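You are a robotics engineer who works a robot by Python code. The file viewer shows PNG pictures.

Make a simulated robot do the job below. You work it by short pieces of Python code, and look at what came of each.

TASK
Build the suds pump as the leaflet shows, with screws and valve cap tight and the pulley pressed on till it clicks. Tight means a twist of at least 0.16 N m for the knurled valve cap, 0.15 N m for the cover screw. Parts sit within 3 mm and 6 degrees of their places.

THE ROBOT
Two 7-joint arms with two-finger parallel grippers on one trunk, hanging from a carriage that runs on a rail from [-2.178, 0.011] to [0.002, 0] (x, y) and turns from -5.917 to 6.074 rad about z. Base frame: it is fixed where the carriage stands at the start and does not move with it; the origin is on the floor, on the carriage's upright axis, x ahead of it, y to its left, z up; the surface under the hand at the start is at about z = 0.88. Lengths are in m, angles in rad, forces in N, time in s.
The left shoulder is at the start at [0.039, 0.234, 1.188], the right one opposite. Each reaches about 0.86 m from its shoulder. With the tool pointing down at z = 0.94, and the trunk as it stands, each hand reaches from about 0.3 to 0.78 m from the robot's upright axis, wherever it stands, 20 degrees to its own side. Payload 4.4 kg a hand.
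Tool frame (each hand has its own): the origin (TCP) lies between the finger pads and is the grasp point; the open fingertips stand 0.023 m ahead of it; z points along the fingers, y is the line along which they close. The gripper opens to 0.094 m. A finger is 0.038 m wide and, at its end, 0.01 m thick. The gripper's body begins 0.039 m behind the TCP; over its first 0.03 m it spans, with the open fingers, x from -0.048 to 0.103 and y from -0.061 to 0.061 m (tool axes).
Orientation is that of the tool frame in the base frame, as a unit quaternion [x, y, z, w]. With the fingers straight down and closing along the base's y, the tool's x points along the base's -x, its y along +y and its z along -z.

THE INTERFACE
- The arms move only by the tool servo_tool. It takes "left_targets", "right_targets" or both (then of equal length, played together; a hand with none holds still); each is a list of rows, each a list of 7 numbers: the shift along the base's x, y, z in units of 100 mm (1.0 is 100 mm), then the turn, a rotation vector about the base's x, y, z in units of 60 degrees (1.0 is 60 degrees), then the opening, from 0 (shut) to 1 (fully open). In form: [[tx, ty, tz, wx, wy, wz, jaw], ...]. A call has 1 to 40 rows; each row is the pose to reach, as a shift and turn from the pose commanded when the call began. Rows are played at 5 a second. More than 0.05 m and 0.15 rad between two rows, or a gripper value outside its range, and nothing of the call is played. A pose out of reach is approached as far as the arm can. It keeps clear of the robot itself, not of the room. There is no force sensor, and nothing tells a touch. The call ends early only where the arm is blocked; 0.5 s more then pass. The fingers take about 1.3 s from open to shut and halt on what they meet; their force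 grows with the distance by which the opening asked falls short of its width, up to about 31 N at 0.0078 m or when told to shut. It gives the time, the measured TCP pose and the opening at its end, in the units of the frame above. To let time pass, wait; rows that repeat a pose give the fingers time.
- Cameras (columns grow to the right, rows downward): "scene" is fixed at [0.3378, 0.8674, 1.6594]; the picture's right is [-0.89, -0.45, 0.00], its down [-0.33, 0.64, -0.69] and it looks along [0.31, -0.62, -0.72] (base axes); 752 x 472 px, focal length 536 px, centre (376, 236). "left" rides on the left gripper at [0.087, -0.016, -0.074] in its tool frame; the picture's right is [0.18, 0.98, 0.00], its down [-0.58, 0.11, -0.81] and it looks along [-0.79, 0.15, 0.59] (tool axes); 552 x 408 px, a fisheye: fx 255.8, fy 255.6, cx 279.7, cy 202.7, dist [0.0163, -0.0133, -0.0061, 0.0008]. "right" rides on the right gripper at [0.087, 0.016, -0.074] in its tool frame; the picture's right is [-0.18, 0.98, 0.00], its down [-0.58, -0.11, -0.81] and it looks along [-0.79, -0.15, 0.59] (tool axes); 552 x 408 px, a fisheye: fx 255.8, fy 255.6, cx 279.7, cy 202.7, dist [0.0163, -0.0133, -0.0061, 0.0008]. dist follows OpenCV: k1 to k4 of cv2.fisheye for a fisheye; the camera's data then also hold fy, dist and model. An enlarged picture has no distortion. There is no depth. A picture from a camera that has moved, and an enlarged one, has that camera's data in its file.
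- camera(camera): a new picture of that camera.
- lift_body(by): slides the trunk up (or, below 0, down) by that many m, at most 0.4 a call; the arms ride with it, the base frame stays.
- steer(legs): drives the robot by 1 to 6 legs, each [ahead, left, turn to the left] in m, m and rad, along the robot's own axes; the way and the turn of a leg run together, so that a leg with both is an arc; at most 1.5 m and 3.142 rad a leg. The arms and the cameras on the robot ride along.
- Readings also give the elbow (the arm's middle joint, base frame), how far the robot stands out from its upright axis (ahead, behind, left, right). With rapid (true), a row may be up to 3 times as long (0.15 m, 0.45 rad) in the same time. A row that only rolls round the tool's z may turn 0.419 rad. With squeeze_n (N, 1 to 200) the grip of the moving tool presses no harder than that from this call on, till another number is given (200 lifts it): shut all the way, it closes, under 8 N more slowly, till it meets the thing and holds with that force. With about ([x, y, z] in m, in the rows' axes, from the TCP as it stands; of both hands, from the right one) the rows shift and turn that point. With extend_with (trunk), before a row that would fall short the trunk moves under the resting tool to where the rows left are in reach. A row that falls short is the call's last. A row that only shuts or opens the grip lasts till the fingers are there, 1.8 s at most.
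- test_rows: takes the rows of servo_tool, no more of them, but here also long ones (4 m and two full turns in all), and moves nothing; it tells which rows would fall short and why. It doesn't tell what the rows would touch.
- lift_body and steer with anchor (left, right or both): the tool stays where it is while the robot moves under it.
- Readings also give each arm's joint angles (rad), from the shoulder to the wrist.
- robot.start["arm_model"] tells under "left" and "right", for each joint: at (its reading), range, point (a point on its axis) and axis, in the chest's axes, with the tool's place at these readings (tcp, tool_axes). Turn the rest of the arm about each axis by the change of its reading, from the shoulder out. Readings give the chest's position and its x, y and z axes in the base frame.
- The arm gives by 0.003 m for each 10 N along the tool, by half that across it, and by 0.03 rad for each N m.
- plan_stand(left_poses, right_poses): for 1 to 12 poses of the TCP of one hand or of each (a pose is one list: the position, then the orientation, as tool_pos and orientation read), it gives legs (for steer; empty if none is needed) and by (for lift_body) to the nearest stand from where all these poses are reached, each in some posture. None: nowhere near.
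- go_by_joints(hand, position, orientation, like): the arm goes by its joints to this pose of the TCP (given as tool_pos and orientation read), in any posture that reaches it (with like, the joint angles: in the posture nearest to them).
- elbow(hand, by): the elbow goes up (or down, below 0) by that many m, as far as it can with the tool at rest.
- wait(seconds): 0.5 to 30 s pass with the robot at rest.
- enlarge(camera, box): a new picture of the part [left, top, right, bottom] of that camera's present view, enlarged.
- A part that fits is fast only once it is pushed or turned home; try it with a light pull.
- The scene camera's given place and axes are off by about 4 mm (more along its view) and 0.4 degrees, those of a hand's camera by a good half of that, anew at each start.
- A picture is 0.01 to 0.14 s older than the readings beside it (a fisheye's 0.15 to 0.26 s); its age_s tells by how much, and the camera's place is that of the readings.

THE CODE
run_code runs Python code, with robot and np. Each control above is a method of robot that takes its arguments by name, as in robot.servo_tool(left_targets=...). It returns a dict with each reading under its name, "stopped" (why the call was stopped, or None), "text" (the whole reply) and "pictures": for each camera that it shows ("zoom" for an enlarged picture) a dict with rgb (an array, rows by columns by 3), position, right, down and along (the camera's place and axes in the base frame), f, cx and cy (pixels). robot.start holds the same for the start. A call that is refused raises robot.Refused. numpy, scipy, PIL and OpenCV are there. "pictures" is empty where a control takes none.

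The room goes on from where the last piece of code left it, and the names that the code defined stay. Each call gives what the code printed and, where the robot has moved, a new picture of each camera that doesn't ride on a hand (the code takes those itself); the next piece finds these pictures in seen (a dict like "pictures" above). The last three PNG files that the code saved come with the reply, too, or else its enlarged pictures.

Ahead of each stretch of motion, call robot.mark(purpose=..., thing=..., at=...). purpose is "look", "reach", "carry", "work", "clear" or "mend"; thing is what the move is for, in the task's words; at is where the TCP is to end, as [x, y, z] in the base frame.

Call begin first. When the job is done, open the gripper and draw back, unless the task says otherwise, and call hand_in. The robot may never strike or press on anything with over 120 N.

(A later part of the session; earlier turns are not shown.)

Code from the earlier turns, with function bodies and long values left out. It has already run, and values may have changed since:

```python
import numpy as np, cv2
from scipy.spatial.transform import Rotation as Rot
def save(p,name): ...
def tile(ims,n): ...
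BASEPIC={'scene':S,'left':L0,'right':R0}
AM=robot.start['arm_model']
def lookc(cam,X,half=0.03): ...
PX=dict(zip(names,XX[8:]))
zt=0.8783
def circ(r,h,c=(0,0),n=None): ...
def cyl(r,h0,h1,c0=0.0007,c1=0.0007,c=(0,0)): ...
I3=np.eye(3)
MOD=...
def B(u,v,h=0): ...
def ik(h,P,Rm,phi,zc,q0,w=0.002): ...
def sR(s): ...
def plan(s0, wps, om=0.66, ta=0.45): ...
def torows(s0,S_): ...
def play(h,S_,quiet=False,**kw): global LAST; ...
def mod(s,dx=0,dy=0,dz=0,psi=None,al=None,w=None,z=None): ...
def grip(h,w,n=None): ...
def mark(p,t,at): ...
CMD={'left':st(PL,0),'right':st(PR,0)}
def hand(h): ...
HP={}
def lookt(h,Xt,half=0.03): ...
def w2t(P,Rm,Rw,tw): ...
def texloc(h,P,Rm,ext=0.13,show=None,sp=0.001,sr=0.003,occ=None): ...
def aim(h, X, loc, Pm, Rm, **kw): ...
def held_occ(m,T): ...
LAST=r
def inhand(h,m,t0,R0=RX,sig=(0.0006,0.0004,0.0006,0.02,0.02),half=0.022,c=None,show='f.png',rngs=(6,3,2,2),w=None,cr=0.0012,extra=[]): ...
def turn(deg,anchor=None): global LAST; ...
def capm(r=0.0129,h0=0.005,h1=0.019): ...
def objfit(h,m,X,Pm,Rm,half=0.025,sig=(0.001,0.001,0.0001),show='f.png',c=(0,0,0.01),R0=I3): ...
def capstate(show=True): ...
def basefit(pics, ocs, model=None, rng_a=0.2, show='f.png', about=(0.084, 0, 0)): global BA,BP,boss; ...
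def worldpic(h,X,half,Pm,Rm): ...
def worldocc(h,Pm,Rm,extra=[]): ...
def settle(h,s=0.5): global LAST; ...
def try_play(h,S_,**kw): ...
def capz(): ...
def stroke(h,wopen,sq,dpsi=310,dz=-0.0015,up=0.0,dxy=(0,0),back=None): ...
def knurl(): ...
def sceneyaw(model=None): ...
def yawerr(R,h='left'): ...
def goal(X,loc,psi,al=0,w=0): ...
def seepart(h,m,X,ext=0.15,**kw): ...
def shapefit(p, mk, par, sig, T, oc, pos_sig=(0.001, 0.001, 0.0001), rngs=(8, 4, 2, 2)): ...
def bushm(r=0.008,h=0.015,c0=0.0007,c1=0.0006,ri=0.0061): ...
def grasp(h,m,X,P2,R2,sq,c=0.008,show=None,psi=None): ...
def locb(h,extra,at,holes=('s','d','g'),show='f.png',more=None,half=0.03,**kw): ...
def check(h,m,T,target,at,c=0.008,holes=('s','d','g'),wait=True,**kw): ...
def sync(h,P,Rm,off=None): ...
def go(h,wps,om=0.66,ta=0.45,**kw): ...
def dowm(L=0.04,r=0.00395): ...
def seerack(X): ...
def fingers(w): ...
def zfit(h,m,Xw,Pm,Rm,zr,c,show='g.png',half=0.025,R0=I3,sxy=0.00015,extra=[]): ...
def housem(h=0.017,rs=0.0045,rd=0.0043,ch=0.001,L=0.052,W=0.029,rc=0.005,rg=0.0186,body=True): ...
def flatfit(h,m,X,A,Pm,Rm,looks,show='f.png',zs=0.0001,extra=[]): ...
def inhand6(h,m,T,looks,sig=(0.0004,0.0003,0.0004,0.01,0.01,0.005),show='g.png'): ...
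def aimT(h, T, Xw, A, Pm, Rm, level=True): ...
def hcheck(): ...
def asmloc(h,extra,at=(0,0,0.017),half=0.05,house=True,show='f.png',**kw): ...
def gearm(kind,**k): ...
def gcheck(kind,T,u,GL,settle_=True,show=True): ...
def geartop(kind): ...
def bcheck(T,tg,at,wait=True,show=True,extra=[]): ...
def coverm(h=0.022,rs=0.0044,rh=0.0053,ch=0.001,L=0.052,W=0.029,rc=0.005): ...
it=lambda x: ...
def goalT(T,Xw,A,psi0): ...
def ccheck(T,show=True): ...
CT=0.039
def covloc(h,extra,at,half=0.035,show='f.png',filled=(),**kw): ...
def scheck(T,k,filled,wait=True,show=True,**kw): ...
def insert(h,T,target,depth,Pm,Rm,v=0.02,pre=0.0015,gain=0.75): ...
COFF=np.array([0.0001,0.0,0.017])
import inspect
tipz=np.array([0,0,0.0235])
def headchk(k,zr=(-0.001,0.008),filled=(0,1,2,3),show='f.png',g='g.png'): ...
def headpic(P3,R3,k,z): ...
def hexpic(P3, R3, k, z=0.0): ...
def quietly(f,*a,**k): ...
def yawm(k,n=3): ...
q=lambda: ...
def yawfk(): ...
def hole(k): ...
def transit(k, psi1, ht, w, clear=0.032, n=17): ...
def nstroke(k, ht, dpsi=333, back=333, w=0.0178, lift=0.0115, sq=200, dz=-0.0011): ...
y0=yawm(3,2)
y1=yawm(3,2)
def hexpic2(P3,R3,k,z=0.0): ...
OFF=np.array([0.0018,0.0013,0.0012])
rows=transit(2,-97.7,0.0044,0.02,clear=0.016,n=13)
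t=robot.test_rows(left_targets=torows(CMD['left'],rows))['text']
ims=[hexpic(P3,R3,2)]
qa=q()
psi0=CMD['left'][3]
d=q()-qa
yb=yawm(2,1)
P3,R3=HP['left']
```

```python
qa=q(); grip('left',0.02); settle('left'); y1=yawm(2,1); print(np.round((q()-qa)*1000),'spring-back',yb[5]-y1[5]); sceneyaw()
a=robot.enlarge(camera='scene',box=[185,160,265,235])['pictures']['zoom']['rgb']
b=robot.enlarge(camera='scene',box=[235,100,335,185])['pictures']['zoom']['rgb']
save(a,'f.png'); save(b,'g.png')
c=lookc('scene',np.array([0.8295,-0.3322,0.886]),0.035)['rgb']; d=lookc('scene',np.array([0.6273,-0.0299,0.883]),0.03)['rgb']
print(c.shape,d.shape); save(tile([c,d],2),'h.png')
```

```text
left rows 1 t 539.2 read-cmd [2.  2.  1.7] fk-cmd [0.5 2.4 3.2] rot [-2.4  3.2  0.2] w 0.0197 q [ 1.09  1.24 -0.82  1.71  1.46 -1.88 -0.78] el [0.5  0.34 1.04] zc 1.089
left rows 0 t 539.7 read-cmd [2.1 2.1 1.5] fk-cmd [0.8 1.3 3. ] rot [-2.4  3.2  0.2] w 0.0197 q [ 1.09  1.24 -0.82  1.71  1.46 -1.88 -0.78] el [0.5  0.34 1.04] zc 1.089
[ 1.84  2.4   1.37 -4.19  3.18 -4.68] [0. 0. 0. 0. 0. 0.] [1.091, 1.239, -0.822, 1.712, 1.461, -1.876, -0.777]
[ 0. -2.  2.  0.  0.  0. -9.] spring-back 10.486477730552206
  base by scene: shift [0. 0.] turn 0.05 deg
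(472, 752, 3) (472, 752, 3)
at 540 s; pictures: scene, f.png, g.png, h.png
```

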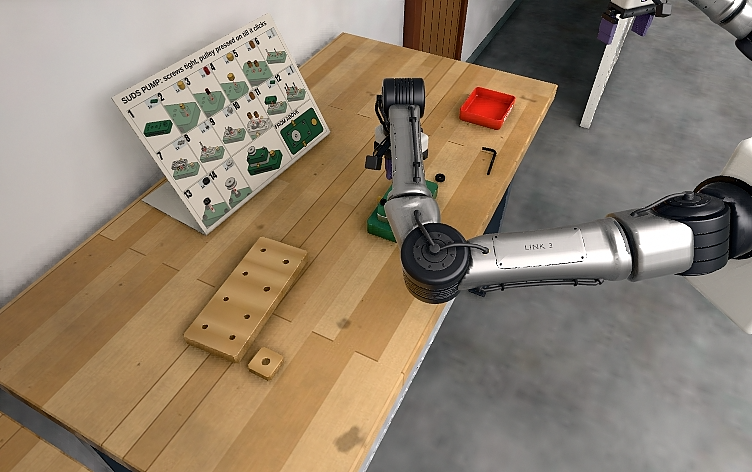

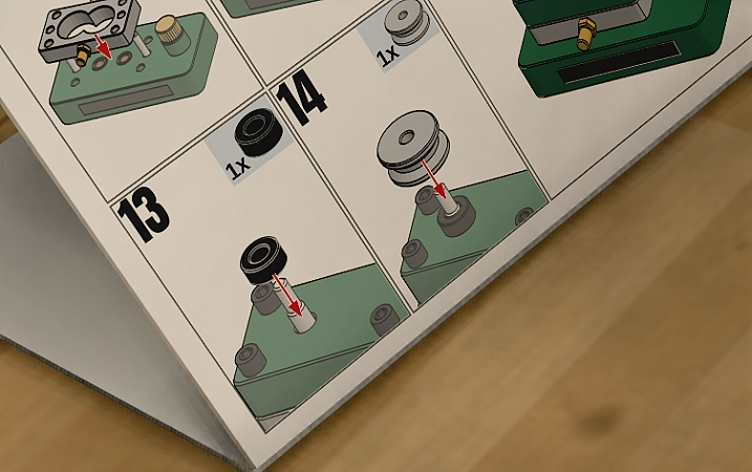

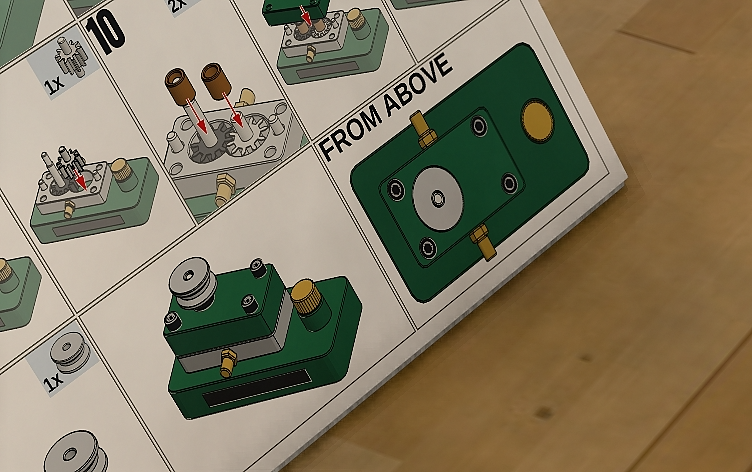

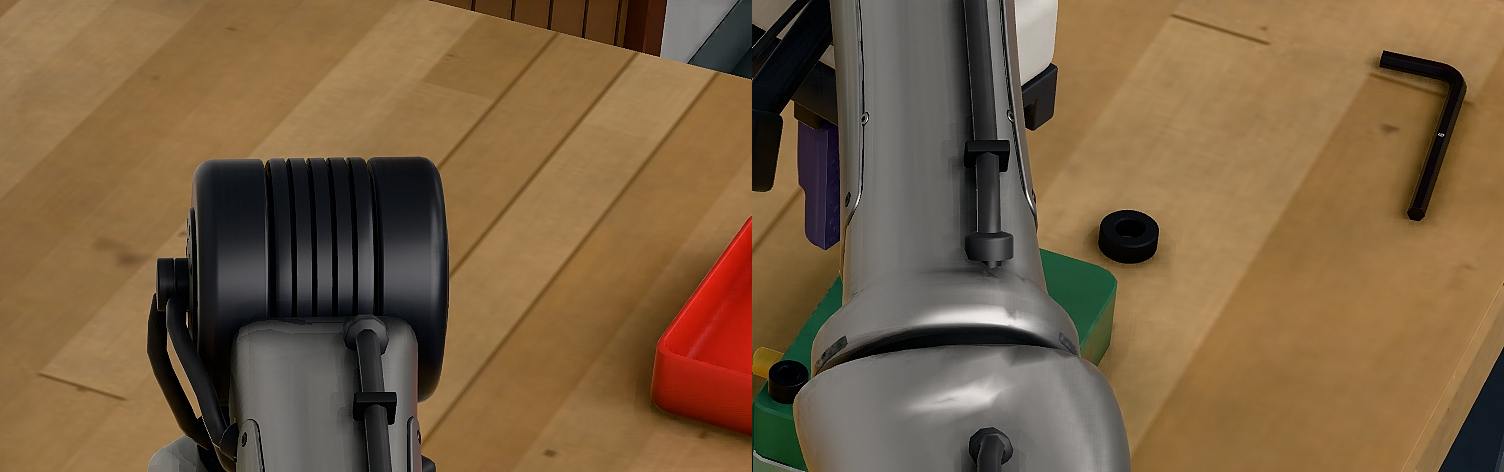

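```python
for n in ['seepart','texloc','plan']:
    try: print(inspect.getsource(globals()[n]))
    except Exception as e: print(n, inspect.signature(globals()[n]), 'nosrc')
print({k:(type(v),len(v)) for k,v in MOD['seal'].items()},PX['seal'],[np.ptp(h_,axis=0) for h_ in MOD['seal']['hulls']],[ (np.ptp(h_,axis=0),h_.mean(0)) for h_ in MOD['seal'].get('holes',[])], list(MOD))
Xs=np.r_[PX['seal'][:2],zt]
s=CMD['left'].copy()
g=goal(Xs+[0,0,0.022],[-0.005,0,0.0235],60,0,0.042)
wps=[(mod(s,dz=0.022),0.07,0.008),(mod(g,z=s[2]+0.022,dy=0.015,psi=40),0.12,0.02),(g,0.08)]
S_=plan(CMD['left'],wps,1.3,0.45)
for q_ in S_: print(np.round(q_[:3]+OFF-[0,0,0.0235],4),np.round(q_[3:],3))
print(robot.test_rows(left_targets=torows(CMD['left'],S_))['text'])
```

```text
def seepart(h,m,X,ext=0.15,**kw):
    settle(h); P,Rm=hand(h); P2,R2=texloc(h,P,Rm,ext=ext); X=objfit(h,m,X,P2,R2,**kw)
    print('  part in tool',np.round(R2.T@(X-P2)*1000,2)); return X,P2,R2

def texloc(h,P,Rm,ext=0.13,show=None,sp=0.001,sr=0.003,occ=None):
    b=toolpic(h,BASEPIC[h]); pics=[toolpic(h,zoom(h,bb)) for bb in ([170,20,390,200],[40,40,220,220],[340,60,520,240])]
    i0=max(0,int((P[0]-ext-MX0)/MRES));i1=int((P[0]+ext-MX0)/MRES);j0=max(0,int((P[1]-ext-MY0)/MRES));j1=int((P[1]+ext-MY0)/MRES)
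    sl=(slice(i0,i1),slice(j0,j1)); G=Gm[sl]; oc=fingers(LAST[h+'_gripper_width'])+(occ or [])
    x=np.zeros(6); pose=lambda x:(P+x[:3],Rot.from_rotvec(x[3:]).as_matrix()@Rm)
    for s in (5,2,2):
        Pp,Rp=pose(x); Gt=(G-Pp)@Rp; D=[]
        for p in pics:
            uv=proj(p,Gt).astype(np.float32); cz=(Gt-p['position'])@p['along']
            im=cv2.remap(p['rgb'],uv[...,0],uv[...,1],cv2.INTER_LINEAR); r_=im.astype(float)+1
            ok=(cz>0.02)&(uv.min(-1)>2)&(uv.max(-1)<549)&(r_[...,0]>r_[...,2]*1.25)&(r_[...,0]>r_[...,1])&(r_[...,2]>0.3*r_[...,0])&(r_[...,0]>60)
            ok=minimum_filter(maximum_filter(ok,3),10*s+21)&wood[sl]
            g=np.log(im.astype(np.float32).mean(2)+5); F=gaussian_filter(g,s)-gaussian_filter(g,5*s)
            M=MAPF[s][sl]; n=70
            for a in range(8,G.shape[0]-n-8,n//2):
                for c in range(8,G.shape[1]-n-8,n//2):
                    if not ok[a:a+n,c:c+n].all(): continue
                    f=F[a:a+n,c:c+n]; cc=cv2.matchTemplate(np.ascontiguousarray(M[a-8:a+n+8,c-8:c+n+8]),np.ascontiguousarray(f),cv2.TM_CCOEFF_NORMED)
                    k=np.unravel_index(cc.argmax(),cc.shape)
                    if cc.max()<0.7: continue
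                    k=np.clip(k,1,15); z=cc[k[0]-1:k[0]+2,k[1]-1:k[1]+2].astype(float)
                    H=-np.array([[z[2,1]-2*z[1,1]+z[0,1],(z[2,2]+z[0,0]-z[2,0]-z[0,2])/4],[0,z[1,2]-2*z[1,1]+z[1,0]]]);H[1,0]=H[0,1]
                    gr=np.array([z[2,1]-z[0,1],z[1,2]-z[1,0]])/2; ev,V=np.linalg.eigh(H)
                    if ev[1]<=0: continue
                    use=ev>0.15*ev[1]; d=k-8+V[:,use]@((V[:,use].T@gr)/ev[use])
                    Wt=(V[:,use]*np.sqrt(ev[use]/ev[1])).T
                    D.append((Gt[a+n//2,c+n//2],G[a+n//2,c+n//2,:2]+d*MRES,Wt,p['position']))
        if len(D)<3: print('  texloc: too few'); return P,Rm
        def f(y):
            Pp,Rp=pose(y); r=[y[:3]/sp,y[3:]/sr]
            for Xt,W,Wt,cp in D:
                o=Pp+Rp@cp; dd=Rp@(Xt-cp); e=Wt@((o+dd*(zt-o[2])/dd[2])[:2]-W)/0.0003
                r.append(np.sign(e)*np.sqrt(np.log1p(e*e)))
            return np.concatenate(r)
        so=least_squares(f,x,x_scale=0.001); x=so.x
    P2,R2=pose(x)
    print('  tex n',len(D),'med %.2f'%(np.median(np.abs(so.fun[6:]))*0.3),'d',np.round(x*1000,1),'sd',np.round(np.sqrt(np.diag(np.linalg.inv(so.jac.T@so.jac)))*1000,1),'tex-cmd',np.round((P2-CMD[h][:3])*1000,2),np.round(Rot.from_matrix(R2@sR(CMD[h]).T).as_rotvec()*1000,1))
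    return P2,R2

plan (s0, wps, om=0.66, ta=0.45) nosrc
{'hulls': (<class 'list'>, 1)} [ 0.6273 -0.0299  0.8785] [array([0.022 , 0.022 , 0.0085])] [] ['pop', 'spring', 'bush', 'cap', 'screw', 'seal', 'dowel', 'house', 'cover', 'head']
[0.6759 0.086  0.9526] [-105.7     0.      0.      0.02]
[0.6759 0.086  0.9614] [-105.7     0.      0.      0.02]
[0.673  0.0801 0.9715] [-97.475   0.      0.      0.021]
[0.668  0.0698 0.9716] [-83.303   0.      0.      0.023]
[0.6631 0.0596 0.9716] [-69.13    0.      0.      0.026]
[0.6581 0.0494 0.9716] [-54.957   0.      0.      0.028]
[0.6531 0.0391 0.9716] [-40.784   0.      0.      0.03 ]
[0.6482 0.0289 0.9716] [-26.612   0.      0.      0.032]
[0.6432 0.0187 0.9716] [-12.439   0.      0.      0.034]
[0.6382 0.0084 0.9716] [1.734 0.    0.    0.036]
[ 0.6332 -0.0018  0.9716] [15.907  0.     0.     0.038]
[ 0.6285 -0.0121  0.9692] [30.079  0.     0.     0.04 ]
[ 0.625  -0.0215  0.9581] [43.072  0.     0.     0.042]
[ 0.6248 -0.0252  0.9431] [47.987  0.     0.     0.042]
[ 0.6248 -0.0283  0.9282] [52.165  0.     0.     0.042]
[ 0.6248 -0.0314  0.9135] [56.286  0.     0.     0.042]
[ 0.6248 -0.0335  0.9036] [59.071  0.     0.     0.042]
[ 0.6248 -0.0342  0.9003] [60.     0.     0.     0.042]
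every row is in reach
at 540 s; pictures: scene
```

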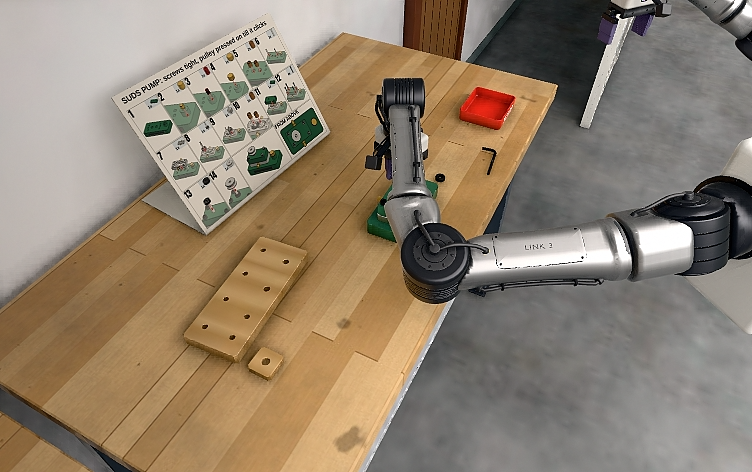

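```python
mark('reach','seal ring',Xs+[0,0,0.025])
r=go('left',wps,om=1.3,rapid=True)
X,P2,R2=seepart('left',MOD['seal'],Xs,c=0.004,half=0.025)
```

```text
left rows 18 t 543.6 read-cmd [-0.5  2.3  0.5] fk-cmd [-0.8  1.4  2.4] rot [-3.5 -2.   0. ] w 0.0422 q [ 1.26  1.06 -1.17  1.8   1.45 -1.73  2.42] el [0.53 0.28 1.03] zc 1.089
left rows 0 t 544.1 read-cmd [-0.5  2.6  0.7] fk-cmd [-0.4  2.4  2.5] rot [-3.5 -2.  -1.7] w 0.0422 q [ 1.26  1.06 -1.17  1.8   1.45 -1.73  2.42] el [0.53 0.28 1.04] zc 1.089
  tex n 174 med 0.06 d [ 1.2 -0.  -1.4  0.7 -0.9  0.8] sd [0.  0.1 0.  0.7 0.5 0.4] tex-cmd [0.84 2.32 0.25] [-3.4 -2.3  0.2]
  n 145 med|e| 0.12 sd [0.03 0.06 0.08]
  obj [ 0.6273 -0.0295  0.8784] moved [0.04 0.34 0.06]
  part in tool [-4.98 -1.04 44.48]
at 544 s; pictures: scene, f.png
```

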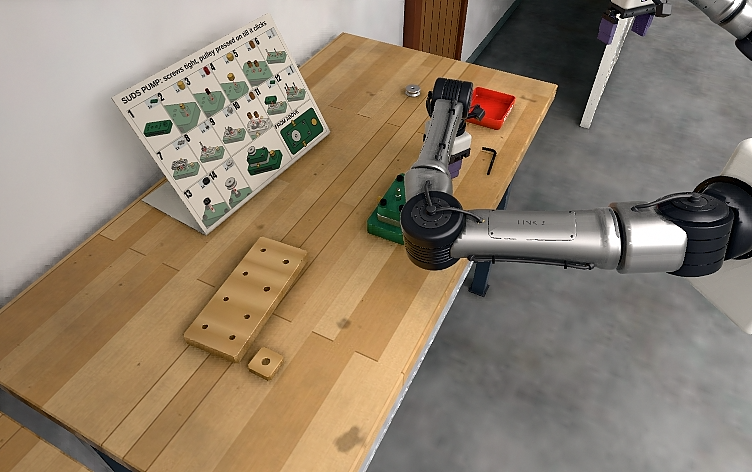

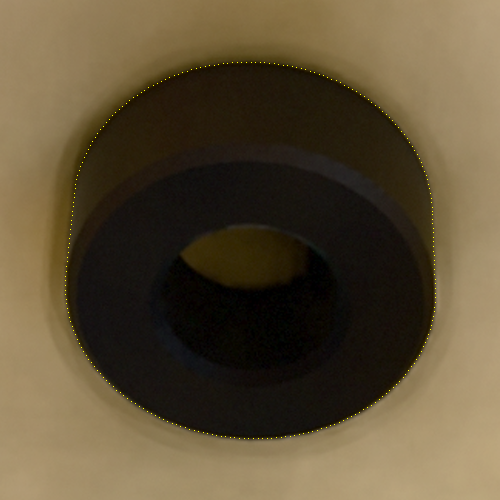

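```python
g=aim('left',X,[-0.005,0,0.0255],P2,R2,w=0.034); g[:2]=CMD['left'][:2]+0.75*(g[:2]-CMD['left'][:2])
go('left',[(g,0.04)])
X,P2,R2=seepart('left',MOD['seal'],X,c=0.004,half=0.025,show=None)
Th=grasp('left',MOD['seal'],X,P2,R2,15,c=0.004,show='g.png')
```

```text
left rows 5 t 545.4 read-cmd [0.6 2.5 1.8] fk-cmd [0.  1.6 2.5] rot [-1.7 -1.  -1.7] w 0.0335 q [ 1.23  1.05 -1.18  1.79  1.43 -1.7   2.41] el [0.53 0.27 1.03] zc 1.089
left rows 0 t 545.9 read-cmd [0.7 2.1 1.6] fk-cmd [0.1 1.5 2.6] rot [-1.7 -1.  -1.7] w 0.0335 q [ 1.23  1.05 -1.18  1.79  1.43 -1.7   2.41] el [0.53 0.27 1.03] zc 1.089
  tex n 145 med 0.06 d [ 1.3  0.4 -1.7  1.8 -1.1  1.9] sd [0.  0.1 0.  0.8 0.5 0.5] tex-cmd [ 1.59  2.14 -0.04] [-2.8 -1.1 -0. ]
  n 140 med|e| 0.16 sd [0.03 0.07 0.07]
  obj [ 0.6273 -0.0296  0.8784] moved [-0.04 -0.04  0.07]
  part in tool [-4.72  0.44 25.15]
left rows 1 t 547.0 read-cmd [0.7 2.  1.6] fk-cmd [0.1 1.5 2.6] rot [-1.7 -1.  -1.7] w 0.0216 q [ 1.23  1.05 -1.18  1.79  1.43 -1.7   2.41] el [0.53 0.27 1.03] zc 1.089
  n 100 med|e| 0.15 sd [0.15 0.04 0.15 6.32 5.19]
  in hand [-4.74  0.03 24.79 -2.26 -4.19]
at 547 s; pictures: scene, g.png
```

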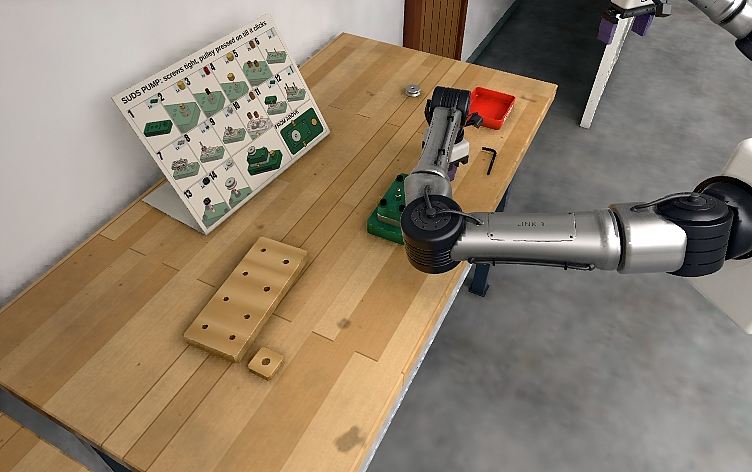

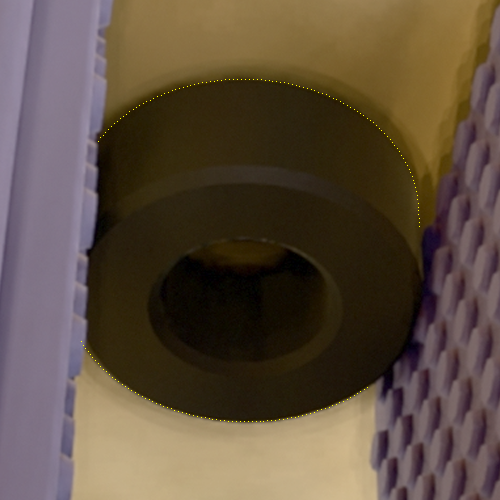

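```python
SH=B(-0.01515,0,CT)+COFF*[1,1,0]
s=CMD['left'].copy(); OFF=np.array([0.0018,0.0016,0.0009])
g=goal(SH+[0,0,0.033],Th[1],90,0,0)
wps=[(mod(s,dz=0.075),0.12,0.02),(mod(g,dz=0.008,dy=-0.09,dx=-0.014,psi=78),0.14,0.02),(mod(g,dz=0.008,dy=-0.004),0.12,0.005),(g,0.05)]
S_=plan(CMD['left'],wps,0.66,0.45)
for q_ in S_: print(np.round(q_[:3]+OFF+sR(q_)@Th[1],4),np.round(q_[3],1))
mark('carry','seal ring',SH+[0,0,0.026])
go('left',wps); settle('left'); hand('left')
Th=inhand('left',MOD['seal'],Th[1],Th[0],sig=(0.0005,0.0005,0.0002,0.01,0.01),show='g.png',cr=0.0006)
P3,R3=covloc('left',held_occ(MOD['seal'],Th),(-0.01515,0,CT),filled=(0,1,2,3))
print('ring-shaft',np.round((P3+R3@Th[1]-SH)*1000,2),'axis',np.round(R3@Th[0][:,2],3))
```

```text
[ 0.6278 -0.0302  0.8849] 60.0
[ 0.6278 -0.0302  0.9004] 60.0
[ 0.6278 -0.0302  0.9234] 60.0
[ 0.6282 -0.0281  0.9467] 60.5
[ 0.6313 -0.009   0.963 ] 64.7
[0.6355 0.0161 0.9728] 70.3
[0.6396 0.0411 0.9821] 75.8
[0.6434 0.0653 0.9861] 80.1
[0.6469 0.0884 0.9862] 83.3
[0.6504 0.1114 0.9862] 86.5
[0.6538 0.1338 0.9859] 89.6
[0.6542 0.1395 0.9801] 90.0
[0.6542 0.1405 0.9782] 90.0
left rows 13 t 549.9 read-cmd [2.7 0.7 0.7] fk-cmd [3.7 1.5 1.1] rot [ 1.4 -7.1  1.4] w 0.0215 q [ 1.27  1.42 -1.03  1.81  1.58 -1.82  2.62] el [0.47 0.4  1.08] zc 1.093
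left rows 0 t 550.4 read-cmd [2.6 0.5 0.8] fk-cmd [3.5 0.3 0.9] rot [ 1.4 -7.1  1.4] w 0.0215 q [ 1.27  1.42 -1.03  1.81  1.58 -1.82  2.62] el [0.47 0.4  1.08] zc 1.093
  n 118 med|e| 0.12 sd [0.14 0.04 0.14 5.88 4.9 ]
  in hand [-4.81  0.08 24.82 -3.4   3.25]
  n 356 med|e| 0.17 sd [0.09 0.2  0.09 2.28 1.32 0.87]
  vis-read [-0.1  0.7 -0.7]  vis-cmd [2.57 1.31 0.35] [  2.1 -10.1  -2.3]
ring-shaft [ 0.98 -0.16 32.42] axis [-0.013 -0.005  1.   ]
at 550 s; pictures: scene, g.png, f.png
```

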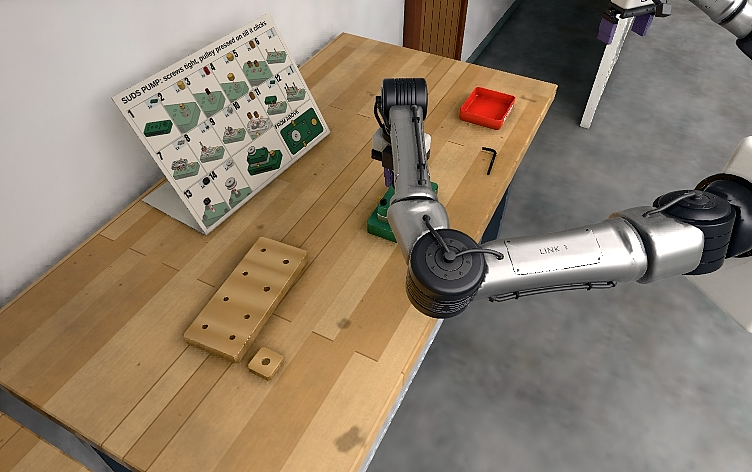

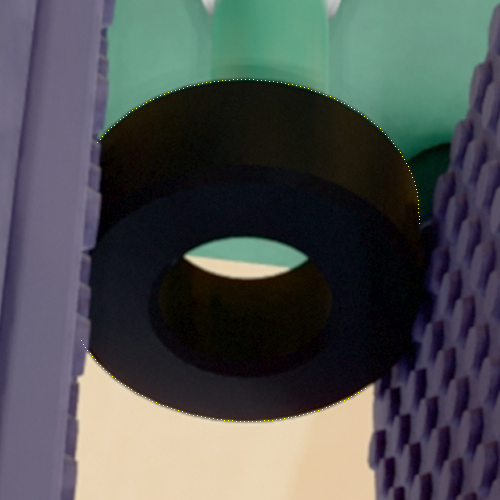

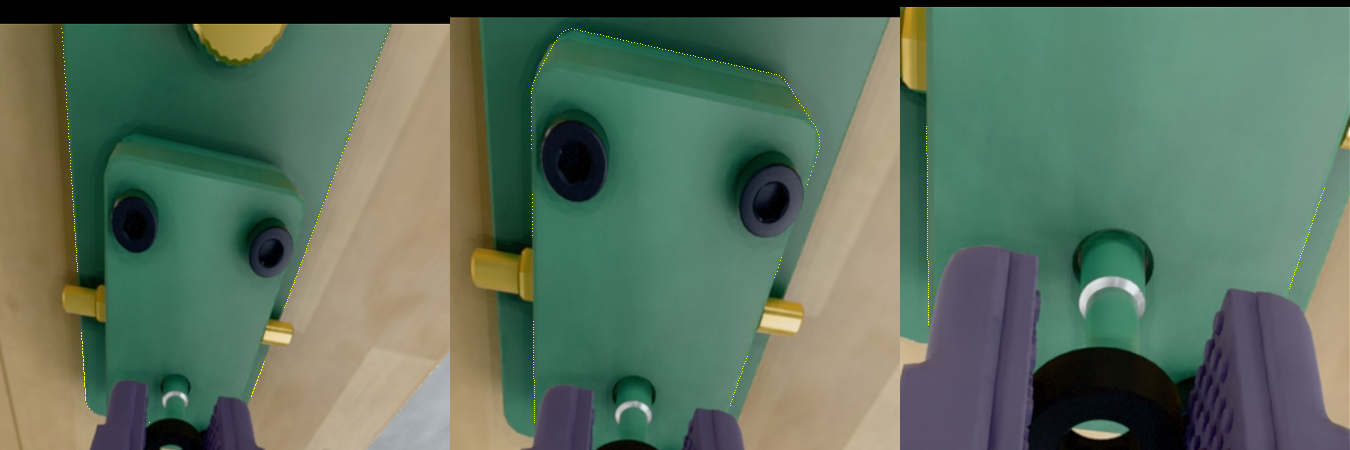

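```python
g=aim('left',SH+[0,0,0.0001],Th[1],P3,R3); g[:2]=CMD['left'][:2]+0.8*(g[:2]-CMD['left'][:2])
go('left',[(mod(g,dz=0.028),0.018,0.001),(mod(g,dz=0.012),0.03,0.002),(g,0.018)])
settle('left'); hand('left')
T2=inhand('left',MOD['seal'],Th[1],Th[0],sig=(0.0005,0.0005,0.0005,0.01,0.01),show='g.png',cr=0.0009)
P3,R3=covloc('left',held_occ(MOD['seal'],T2),(-0.01515,0,CT),filled=(0,1,2,3))
print('ring-shaft',np.round((P3+R3@T2[1]-SH)*1000,2),'axis',np.round(R3@T2[0][:,2],3))
```

```text
left rows 10 t 552.7 read-cmd [0.8 1.  2. ] fk-cmd [2.8 0.7 0.9] rot [ 1.4 -7.1  0. ] w 0.0215 q [ 1.21  1.44 -1.06  1.83  1.56 -1.73  2.62] el [0.46 0.4  1.08] zc 1.093
left rows 0 t 553.2 read-cmd [0.8 1.  2. ] fk-cmd [2.8 0.7 0.9] rot [ 1.4 -7.1  1.4] w 0.0215 q [ 1.21  1.44 -1.06  1.83  1.56 -1.73  2.62] el [0.46 0.4  1.08] zc 1.093
  n 69 med|e| 0.16 sd [0.19 0.05 0.19 6.77 6.91]
  in hand [-4.62 -0.02 24.7  -0.19 -2.07]
  n 248 med|e| 0.18 sd [0.06 0.12 0.11 2.12 1.52 1.09]
  vis-read [-0.   0.6 -0.6]  vis-cmd [1.87 1.35 0.44] [ 4.6 -9.7 -0.9]
ring-shaft [-0.41 -0.12  0.32] axis [-0.013 -0.009  1.   ]
at 553 s; pictures: scene, g.png, f.png
```

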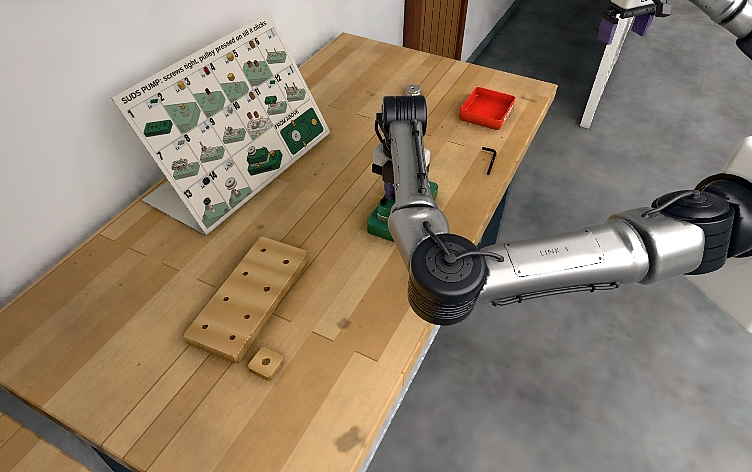

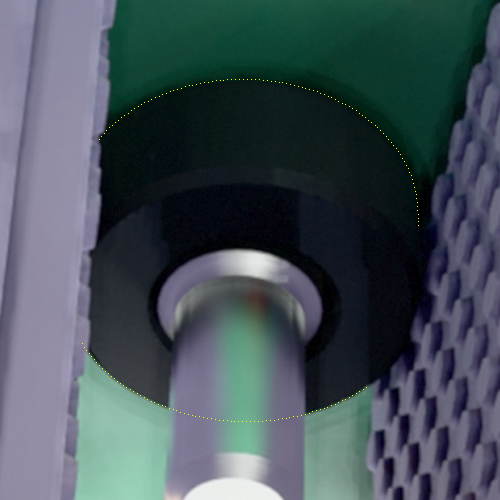

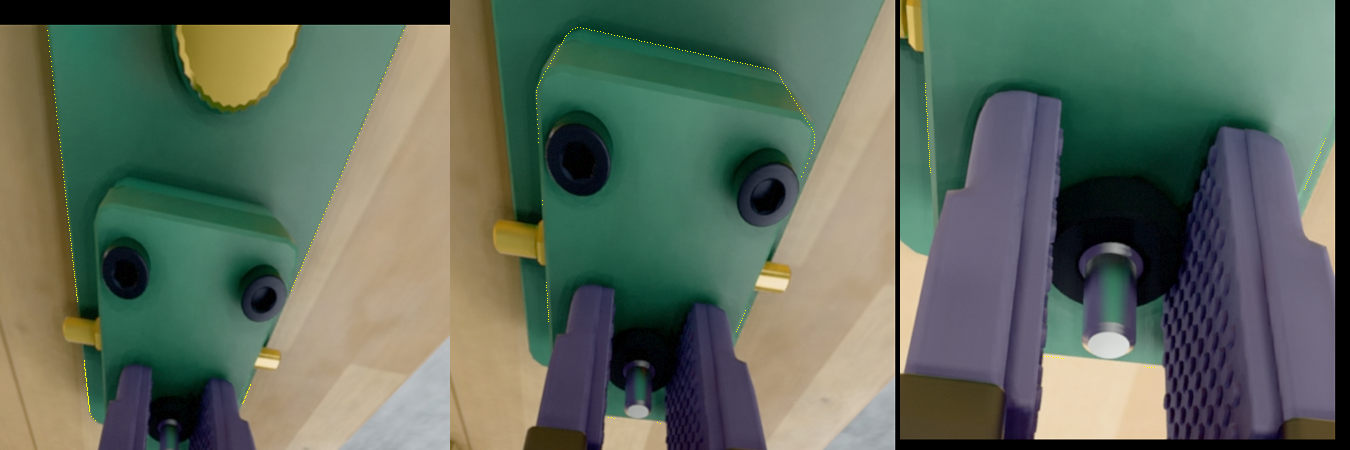

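```python
XP=np.array([0.8295,-0.3322,zt])
for al in (0,15,25):
    s=goal(XP+[0,0,0.002+0.019*np.sin(np.radians(al))],tipz,-33,al,0.07)
    pose=list(map(float,np.r_[s[:3],Rot.from_matrix(sR(s)).as_quat()]))
    s2=goal(SH+[0,0,0.02],tipz,10,al,0.07); pose2=list(map(float,np.r_[s2[:3],Rot.from_matrix(sR(s2)).as_quat()]))
    print(al,robot.plan_stand(left_poses=[pose])['text'][:300]); print('   both',robot.plan_stand(left_poses=[pose,pose2])['text'][:300])
print(LAST['text'][:1500])
pr=robot.camera(camera='right')['pictures']['right']; save(pr['rgb'],'f.png')
save(robot.enlarge(camera='scene',box=[500,0,752,200])['pictures']['zoom']['rgb'],'g.png')
```

```text
0 legs: [[0.0, 0.0, -1.047]]
by: 0.0
   both legs: [[0.0, 0.0, -1.047]]
by: 0.0
15 legs: [[0.0, 0.0, -1.047]]
by: 0.0
   both legs: [[0.0, 0.0, -1.047]]
by: 0.0
25 legs: [[0.0, 0.0, -1.047]]
by: 0.0
   both legs: [[0.0, 0.0, -1.047]]
by: 0.0
clock: 553.2
left_tool_pos: [0.6524, 0.1353, 0.9718]
left_orientation: [0.708, -0.707, 0.002, -0.003]
left_gripper_width: 0.0215
left_joint angles: [1.211, 1.438, -1.058, 1.829, 1.56, -1.731, 2.618]
left_elbow: [0.4632, 0.3977, 1.0798]
right_tool_pos: [0.3715, -0.4995, 1.0931]
right_orientation: [0.329, 0.944, 0.0, 0.0]
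right_gripper_width: 0.094
right_joint angles: [1.611, 0.44, -1.148, 1.333, 1.499, -2.007, 0.885]
right_elbow: [0.0731, -0.5296, 1.1203]
trunk travel left (down, up): [-0.227, 0.543]
robot x, y, heading: [-0.0027, 0.0008, -0.669]
stands out: [0.657, 0.094, 0.67, 0.451]
chest position: [0.0003, -0.0005, 1.0928]
chest axes: [[0.783, -0.622, 0.0], [0.622, 0.783, 0.0], [0.0, 0.0, 1.0]]
at 553 s; pictures: scene, f.png, g.png
```

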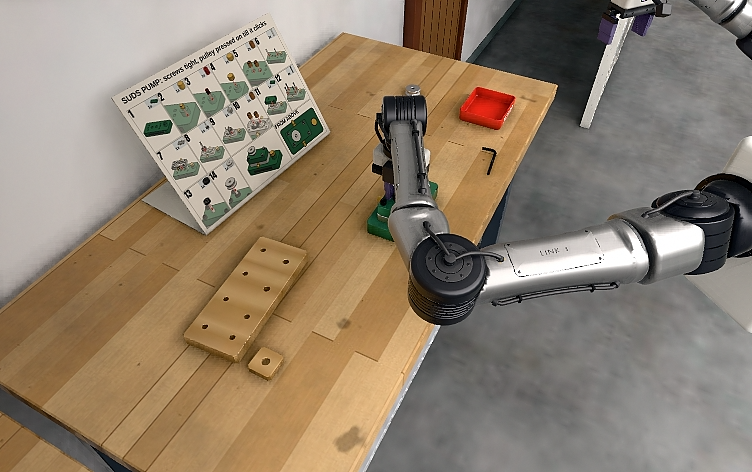

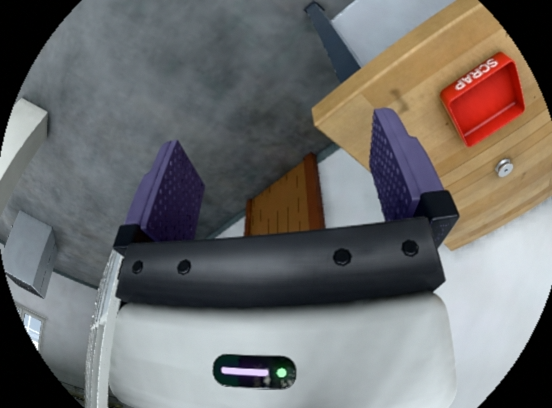

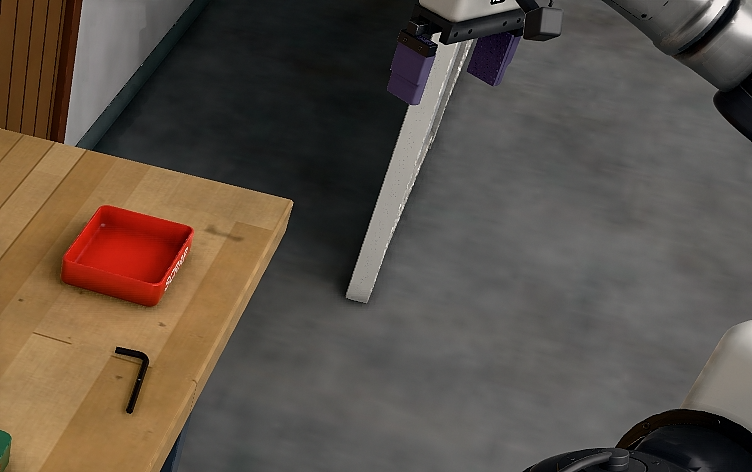

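```python
am=robot.start['arm_model']['left']; print([j['range'] for j in (am['joints'] if 'joints' in am else [])] or am.keys())
ps=robot.camera(camera='scene')['pictures']['scene']
def ray(p,u,v,z):
    d=np.array(p['along'])+np.array(p['right'])*(u-p['cx'])/p['f']+np.array(p['down'])*(v-p['cy'])/p['f']; o=np.array(p['position']); return o+d*(z-o[2])/d[2]
print('post',ray(ps,586,126,0),'tray',[np.round(ray(ps,*a,0.9),3) for a in((460,110),(476,87),(516,96),(502,122))])
```

```text
dict_keys(['at', 'range', 'point', 'axis', 'slides', 'tcp', 'tool_axes'])
post [ 0.43   -1.7879  0.    ] tray [array([ 0.68 , -0.274,  0.9  ]), array([ 0.681, -0.397,  0.9  ]), array([ 0.572, -0.402,  0.9  ]), array([ 0.568, -0.271,  0.9  ])]
(r, h0, h1, c0=0.0007, c1=0.0007, c=(0, 0))
at 553 s; pictures: none, as the robot has not moved
```

```python
print(AM['left']['range'])
q0=np.array([1.2,1.3,-1.05,1.0,1.5,-1.4,0.5])
for phi in(-58,-66,-75,-85,-98):
    for al in(0,12,22):
        s=goal(XP+[0,0,0.002+0.019*np.sin(np.radians(al))],tipz,-33,al,0.07); qq,e,el=ik('left',s[:3],sR(s),phi,1.09,q0)
        s2=goal(SH+[0,0,0.02],tipz,10,al,0.07); q2,e2,el2=ik('left',s2[:3],sR(s2),phi,1.09,q())
        print(phi,al,'pulley',np.round(qq,2),'%.4f'%e,np.round(el,2),'| shaft',np.round(q2,2),'%.4f'%e2,np.round(el2,2))
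Pr,Rr=hand('right'); pz=lookt('right',Rr.T@(XP+[0,0,0.008]-Pr),0.035)
save(tile([pz['rgb'][40:512,40:512],lookc('scene',XP+[0,0,0.008],0.035)['rgb']],2) if False else pz['rgb'],'f.png')
```

```text
[[-1.15192, 2.96706], [-0.40143, 2.56563], [-2.56563, 2.56563], [0.03491, 2.51327], [-2.86234, 2.86234], [-2.00713, 2.00713], [-3.00197, 3.00197]]
-58 0 pulley [ 1.5   0.48 -1.27  0.18  1.28 -1.47  0.13] 0.0302 [ 0.53 -0.12  1.08] | shaft [ 1.36  2.03 -1.28  1.98  1.7  -1.63  1.15] 0.0000 [0.44 0.39 1.13]
-58 12 pulley [ 1.49  0.51 -1.27  0.25  1.26 -1.36  0.17] 0.0006 [ 0.53 -0.12  1.07] | shaft [ 1.31  2.09 -1.26  2.11  1.53 -1.5   1.24] 0.0000 [0.43 0.4  1.14]
-58 22 pulley [ 1.4   0.74 -1.24  0.77  1.16 -1.28  0.46] 0.0000 [ 0.57 -0.04  1.05] | shaft [ 1.24  2.14 -1.25  2.22  1.36 -1.39  1.34] 0.0000 [0.41 0.41 1.16]
-66 0 pulley [ 1.5   0.65 -1.25  0.18  1.29 -1.53  0.1 ] 0.0098 [ 0.54 -0.15  1.08] | shaft [ 1.46  2.25 -1.36  2.    1.68 -1.65  1.09] 0.0000 [0.43 0.38 1.12]
-66 12 pulley [ 1.39  0.89 -1.21  0.73  1.25 -1.43  0.39] 0.0000 [ 0.58 -0.06  1.05] | shaft [ 1.39  2.32 -1.35  2.13  1.53 -1.5   1.17] 0.0000 [0.41 0.39 1.14]
-66 22 pulley [ 1.31  1.01 -1.17  0.99  1.16 -1.31  0.54] 0.0000 [ 0.59 -0.02  1.04] | shaft [ 1.32  2.37 -1.35  2.24  1.37 -1.36  1.27] 0.0000 [0.39 0.39 1.16]
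-75 0 pulley [ 1.39  1.01 -1.19  0.56  1.33 -1.61  0.26] 0.0001 [ 0.59 -0.11  1.06] | shaft [ 1.55  2.48 -1.4   1.99  1.65 -1.71  1.  ] 0.0000 [0.41 0.35 1.1 ]
-75 12 pulley [ 1.26  1.19 -1.13  0.95  1.3  -1.44  0.47] 0.0000 [ 0.6  -0.05  1.05] | shaft [ 1.48  2.55 -1.4   2.13  1.52 -1.53  1.06] 0.0000 [0.39 0.37 1.12]
-75 22 pulley [ 1.18  1.28 -1.11  1.15  1.22 -1.28  0.61] 0.0000 [ 0.61 -0.01  1.05] | shaft [ 1.85  2.56 -1.41  2.23  1.22 -1.78  1.04] 0.0002 [0.39 0.36 1.01]
-85 0 pulley [ 1.2   1.35 -1.11  0.8   1.44 -1.59  0.34] 0.0000 [ 0.6  -0.1   1.06] | shaft [ 1.75  2.56 -1.35  1.83  1.52 -2.    0.91] 0.0401 [0.44 0.29 1.04]
-85 12 pulley [ 1.1   1.5  -1.13  1.09  1.45 -1.35  0.51] 0.0000 [ 0.61 -0.04  1.08] | shaft [ 1.84  2.56 -1.32  1.94  1.33 -2.    0.93] 0.0548 [0.44 0.29 1.02]
-85 22 pulley [ 1.08  1.59 -1.19  1.27  1.38 -1.15  0.65] 0.0000 [ 0.61 -0.01  1.09] | shaft [ 1.92  2.56 -1.32  2.03  1.16 -2.    0.93] 0.0664 [0.44 0.28 1.  ]
-98 0 pulley [ 1.11  1.73 -1.37  0.91  1.78 -1.42  0.31] 0.0000 [ 0.6  -0.1   1.11] | shaft [ 0.4   2.56 -2.21  1.75  2.85 -0.75  0.01] 0.0466 [0.47 0.03 1.36]
-98 12 pulley [ 1.17  1.85 -1.45  1.17  1.68 -1.19  0.47] 0.0000 [ 0.6  -0.06  1.12] | shaft [ 0.29  2.56 -2.21  1.94  2.85 -0.36  0.09] 0.0575 [ 0.47 -0.    1.37]
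-98 22 pulley [ 1.2   1.93 -1.5   1.34  1.54 -1.01  0.61] 0.0000 [ 0.6  -0.03  1.13] | shaft [ 0.13  2.56 -2.38  2.08  1.24  0.45  1.71] 0.0001 [ 0.46 -0.04  1.38]
at 553 s; pictures: f.png
```

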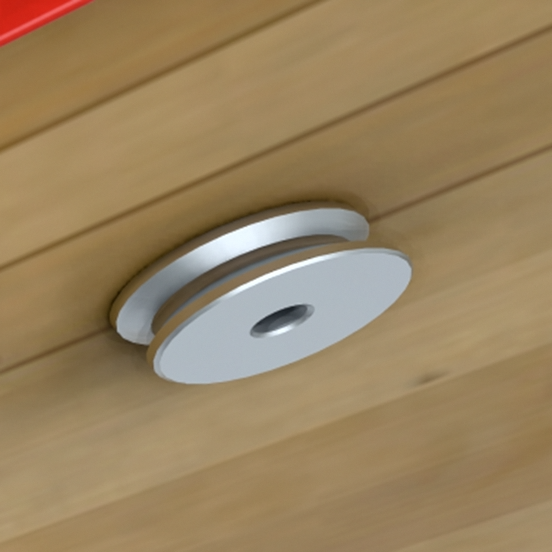

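```python
mark('clear','seal ring',SH+[0,0,0.09])
grip('left',0.032)
s=CMD['left'].copy()
go('left',[(mod(s,dz=0.036),0.08,0.008),(mod(s,dz=0.065,dy=-0.025,dx=0.02,psi=60,al=6,w=0.045),0.1)])
mark('reach','pulley',XP+[0,0,0.03])
r=turn(-24)
print(CMD['left'])
g=goal(XP+[0,0,0.032],[0.012,0,0.0235],-31,18,0.066)
wps=[(mod(g,dz=0.035,dx=-0.012,dy=0.015,psi=-25),0.16,0.02),(g,0.08)]
S_=plan(CMD['left'],wps,0.7,0.45); print(len(S_),robot.test_rows(left_targets=torows(CMD['left'],S_))['text'])
```

```text
left rows 1 t 554.0 read-cmd [0.8 1.  2. ] fk-cmd [2.8 0.7 0.9] rot [ 1.4 -7.1  1.4] w 0.0317 q [ 1.21  1.44 -1.06  1.83  1.56 -1.73  2.62] el [0.46 0.4  1.08] zc 1.093
left rows 9 t 556.2 read-cmd [ 1.1 -0.2  1.2] fk-cmd [2.3 1.9 0.9] rot [ 0.2 -1.6  5.4] w 0.0449 q [ 1.38  1.29 -1.04  1.73  1.48 -1.98  2.11] el [0.49 0.35 1.08] zc 1.091
turned -24.203320962088696 now -62.66626802781614 None
left rows 0 t 557.9 read-cmd [1.7 0.7 1.6] fk-cmd [3.  1.2 1.4] rot [-4.  -1.9  4.6] w 0.0449 q [ 1.38  1.29 -1.04  1.73  1.48 -1.98  2.11] el [0.6  0.12 1.08] zc 1.091
right rows 0 t 557.9 read-cmd [1.1 0.7 0.3] fk-cmd [ 2.2  0.6 -1.1] rot [0.  0.  0.2] w 0.0940 q [ 1.61  0.44 -1.15  1.33  1.5  -2.01  0.88] el [-0.15 -0.52  1.12] zc 1.091
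[ 0.6574 -0.1757  1.0348 35.7967  6.      0.      0.045 ]
13 every row is in reach
at 558 s; pictures: scene
```

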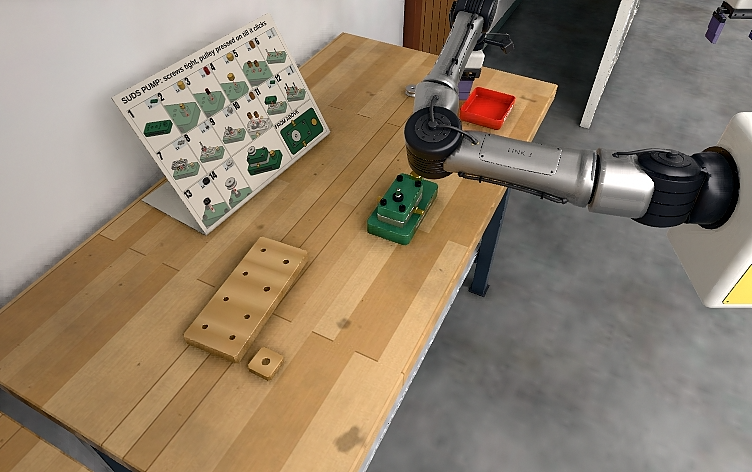

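```python
r=go('left',wps,om=0.7)
def mkpul(R_,H,t): return dict(hulls=[cyl(R_,0,t,0.0005,0.0005),cyl(R_,H-t,H,0.0005,0.0005)])
MOD['pul']=mkpul(0.02,0.016,0.003)
settle('left'); P,Rm=hand('left'); P2,R2=texloc('left',P,Rm,ext=0.15)
X=objfit('left',MOD['pul'],XP,P2,R2,c=(0,0,0.008),half=0.035)
print('part in tool',np.round(R2.T@(X-P2)*1000,2))
save(lookt('left',R2.T@(X+[0,0,0.008]-P2),0.028)['rgb'],'g.png')
```

```text
left rows 13 t 560.9 read-cmd [0.4 1.3 1.3] fk-cmd [1.5 0.9 1.7] rot [0.8 5.5 1.6] w 0.0653 q [ 1.45  0.8  -1.19  0.67  1.17 -1.4   0.4 ] el [ 0.57 -0.07  1.06] zc 1.086
left rows 0 t 561.4 read-cmd [0.2 1.2 1.3] fk-cmd [0.8 0.5 1.9] rot [0.8 5.5 1.6] w 0.0653 q [ 1.45  0.8  -1.19  0.67  1.17 -1.4   0.4 ] el [ 0.57 -0.07  1.06] zc 1.086
  tex n 211 med 0.08 d [ 1.7 -0.2 -1.  -1.  -3.1 -1.2] sd [0.  0.1 0.1 0.4 0.4 0.5] tex-cmd [2.58 0.68 0.31] [-1.5  3.3  1. ]
  n 106 med|e| 0.23 sd [0.07 0.05 0.09]
  obj [ 0.8307 -0.3321  0.8782] moved [ 1.2   0.07 -0.05]
part in tool [21.76  1.24 53.41]
at 561 s; pictures: scene, f.png, g.png
```

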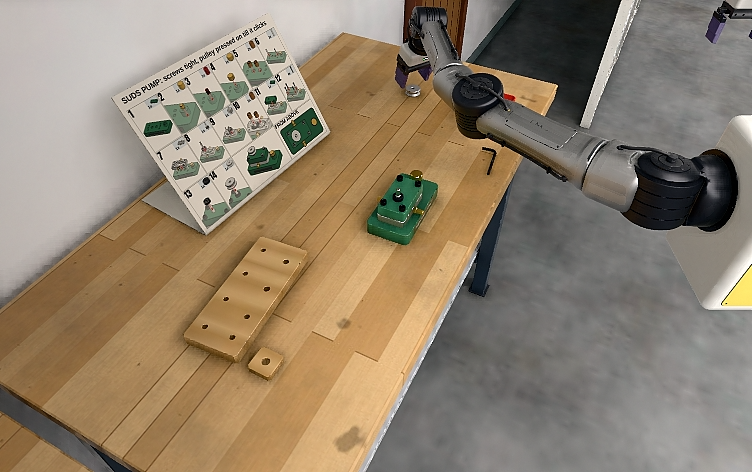

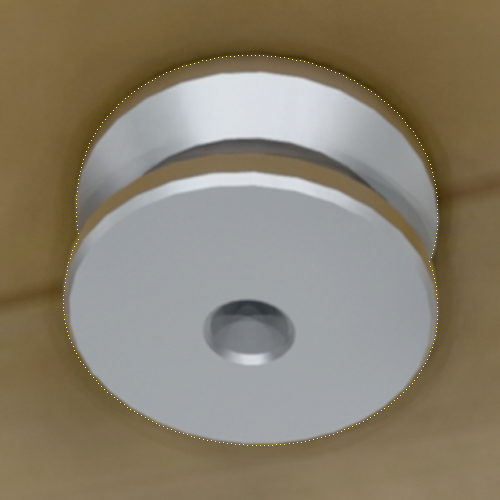

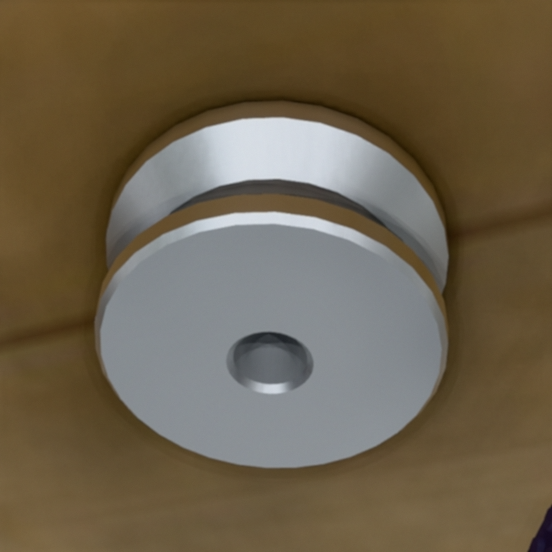

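```python
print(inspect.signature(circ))
def mkpul2(R_,H,c,rb): return dict(hulls=[cyl(R_,0,0.004,c,0.0001),cyl(R_,H-0.004,H,0.0001,c)],curves=[circ(R_-c,H),circ(rb,H)])
p=lookt('left',R2.T@(X+[0,0,0.008]-P2),0.028)
xs,im=shapefit(p,mkpul2,[0.02,0.016,0.001,0.0046],[0.0005,0.0007,0.0004,0.0005],w2t(P2,R2,I3,X),fingers(LAST['left_gripper_width']))
save(im,'f.png')
```

```text
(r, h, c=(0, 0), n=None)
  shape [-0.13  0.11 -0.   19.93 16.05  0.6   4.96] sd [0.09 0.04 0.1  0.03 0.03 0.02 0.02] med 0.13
at 561 s; pictures: f.png
```

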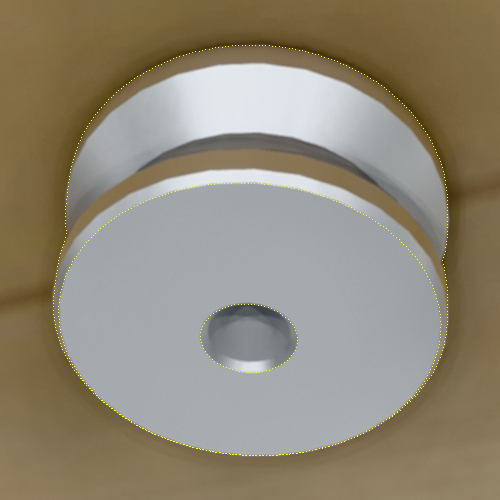

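```python
MOD['pul']=mkpul2(0.01995,0.016,0.0006,0.00496); X=X+xs[:3]
g=aim('left',X,[0.0152,0,0.0263],P2,R2,w=0.054); g[:2]=CMD['left'][:2]+0.8*(g[:2]-CMD['left'][:2])
go('left',[(g,0.045)])
X,P2,R2=seepart('left',MOD['pul'],X,c=(0,0,0.008),half=0.032)
print('corner height',(P2+R2@[0.019,0,0.0235])[2]-zt)
```

```text
left rows 6 t 563.3 read-cmd [1.2 0.9 1.7] fk-cmd [ 0.8 -0.   1.8] rot [-7.  -0.6  1.1] w 0.0541 q [ 1.4   0.79 -1.18  0.66  1.17 -1.35  0.4 ] el [ 0.57 -0.06  1.05] zc 1.086
left rows 0 t 563.8 read-cmd [1.2 0.8 1.8] fk-cmd [1.  0.1 1.8] rot [-7.  -0.6  1.1] w 0.0541 q [ 1.4   0.79 -1.18  0.66  1.17 -1.35  0.4 ] el [ 0.57 -0.06  1.05] zc 1.086
  tex n 121 med 0.08 d [ 1.7 -0.3 -0.8 -1.5 -1.1 -0. ] sd [0.1 0.1 0.  0.4 0.4 0.7] tex-cmd [ 2.6  -0.02  0.6 ] [-7.1  0.2  1.8]
  n 379 med|e| 0.12 sd [0.05 0.03 0.04]
  obj [ 0.8306 -0.3321  0.8783] moved [-0.02 -0.1   0.06]
  part in tool [15.38  0.83 26.44]
corner height 0.0016745951881669274
at 564 s; pictures: scene, f.png
```

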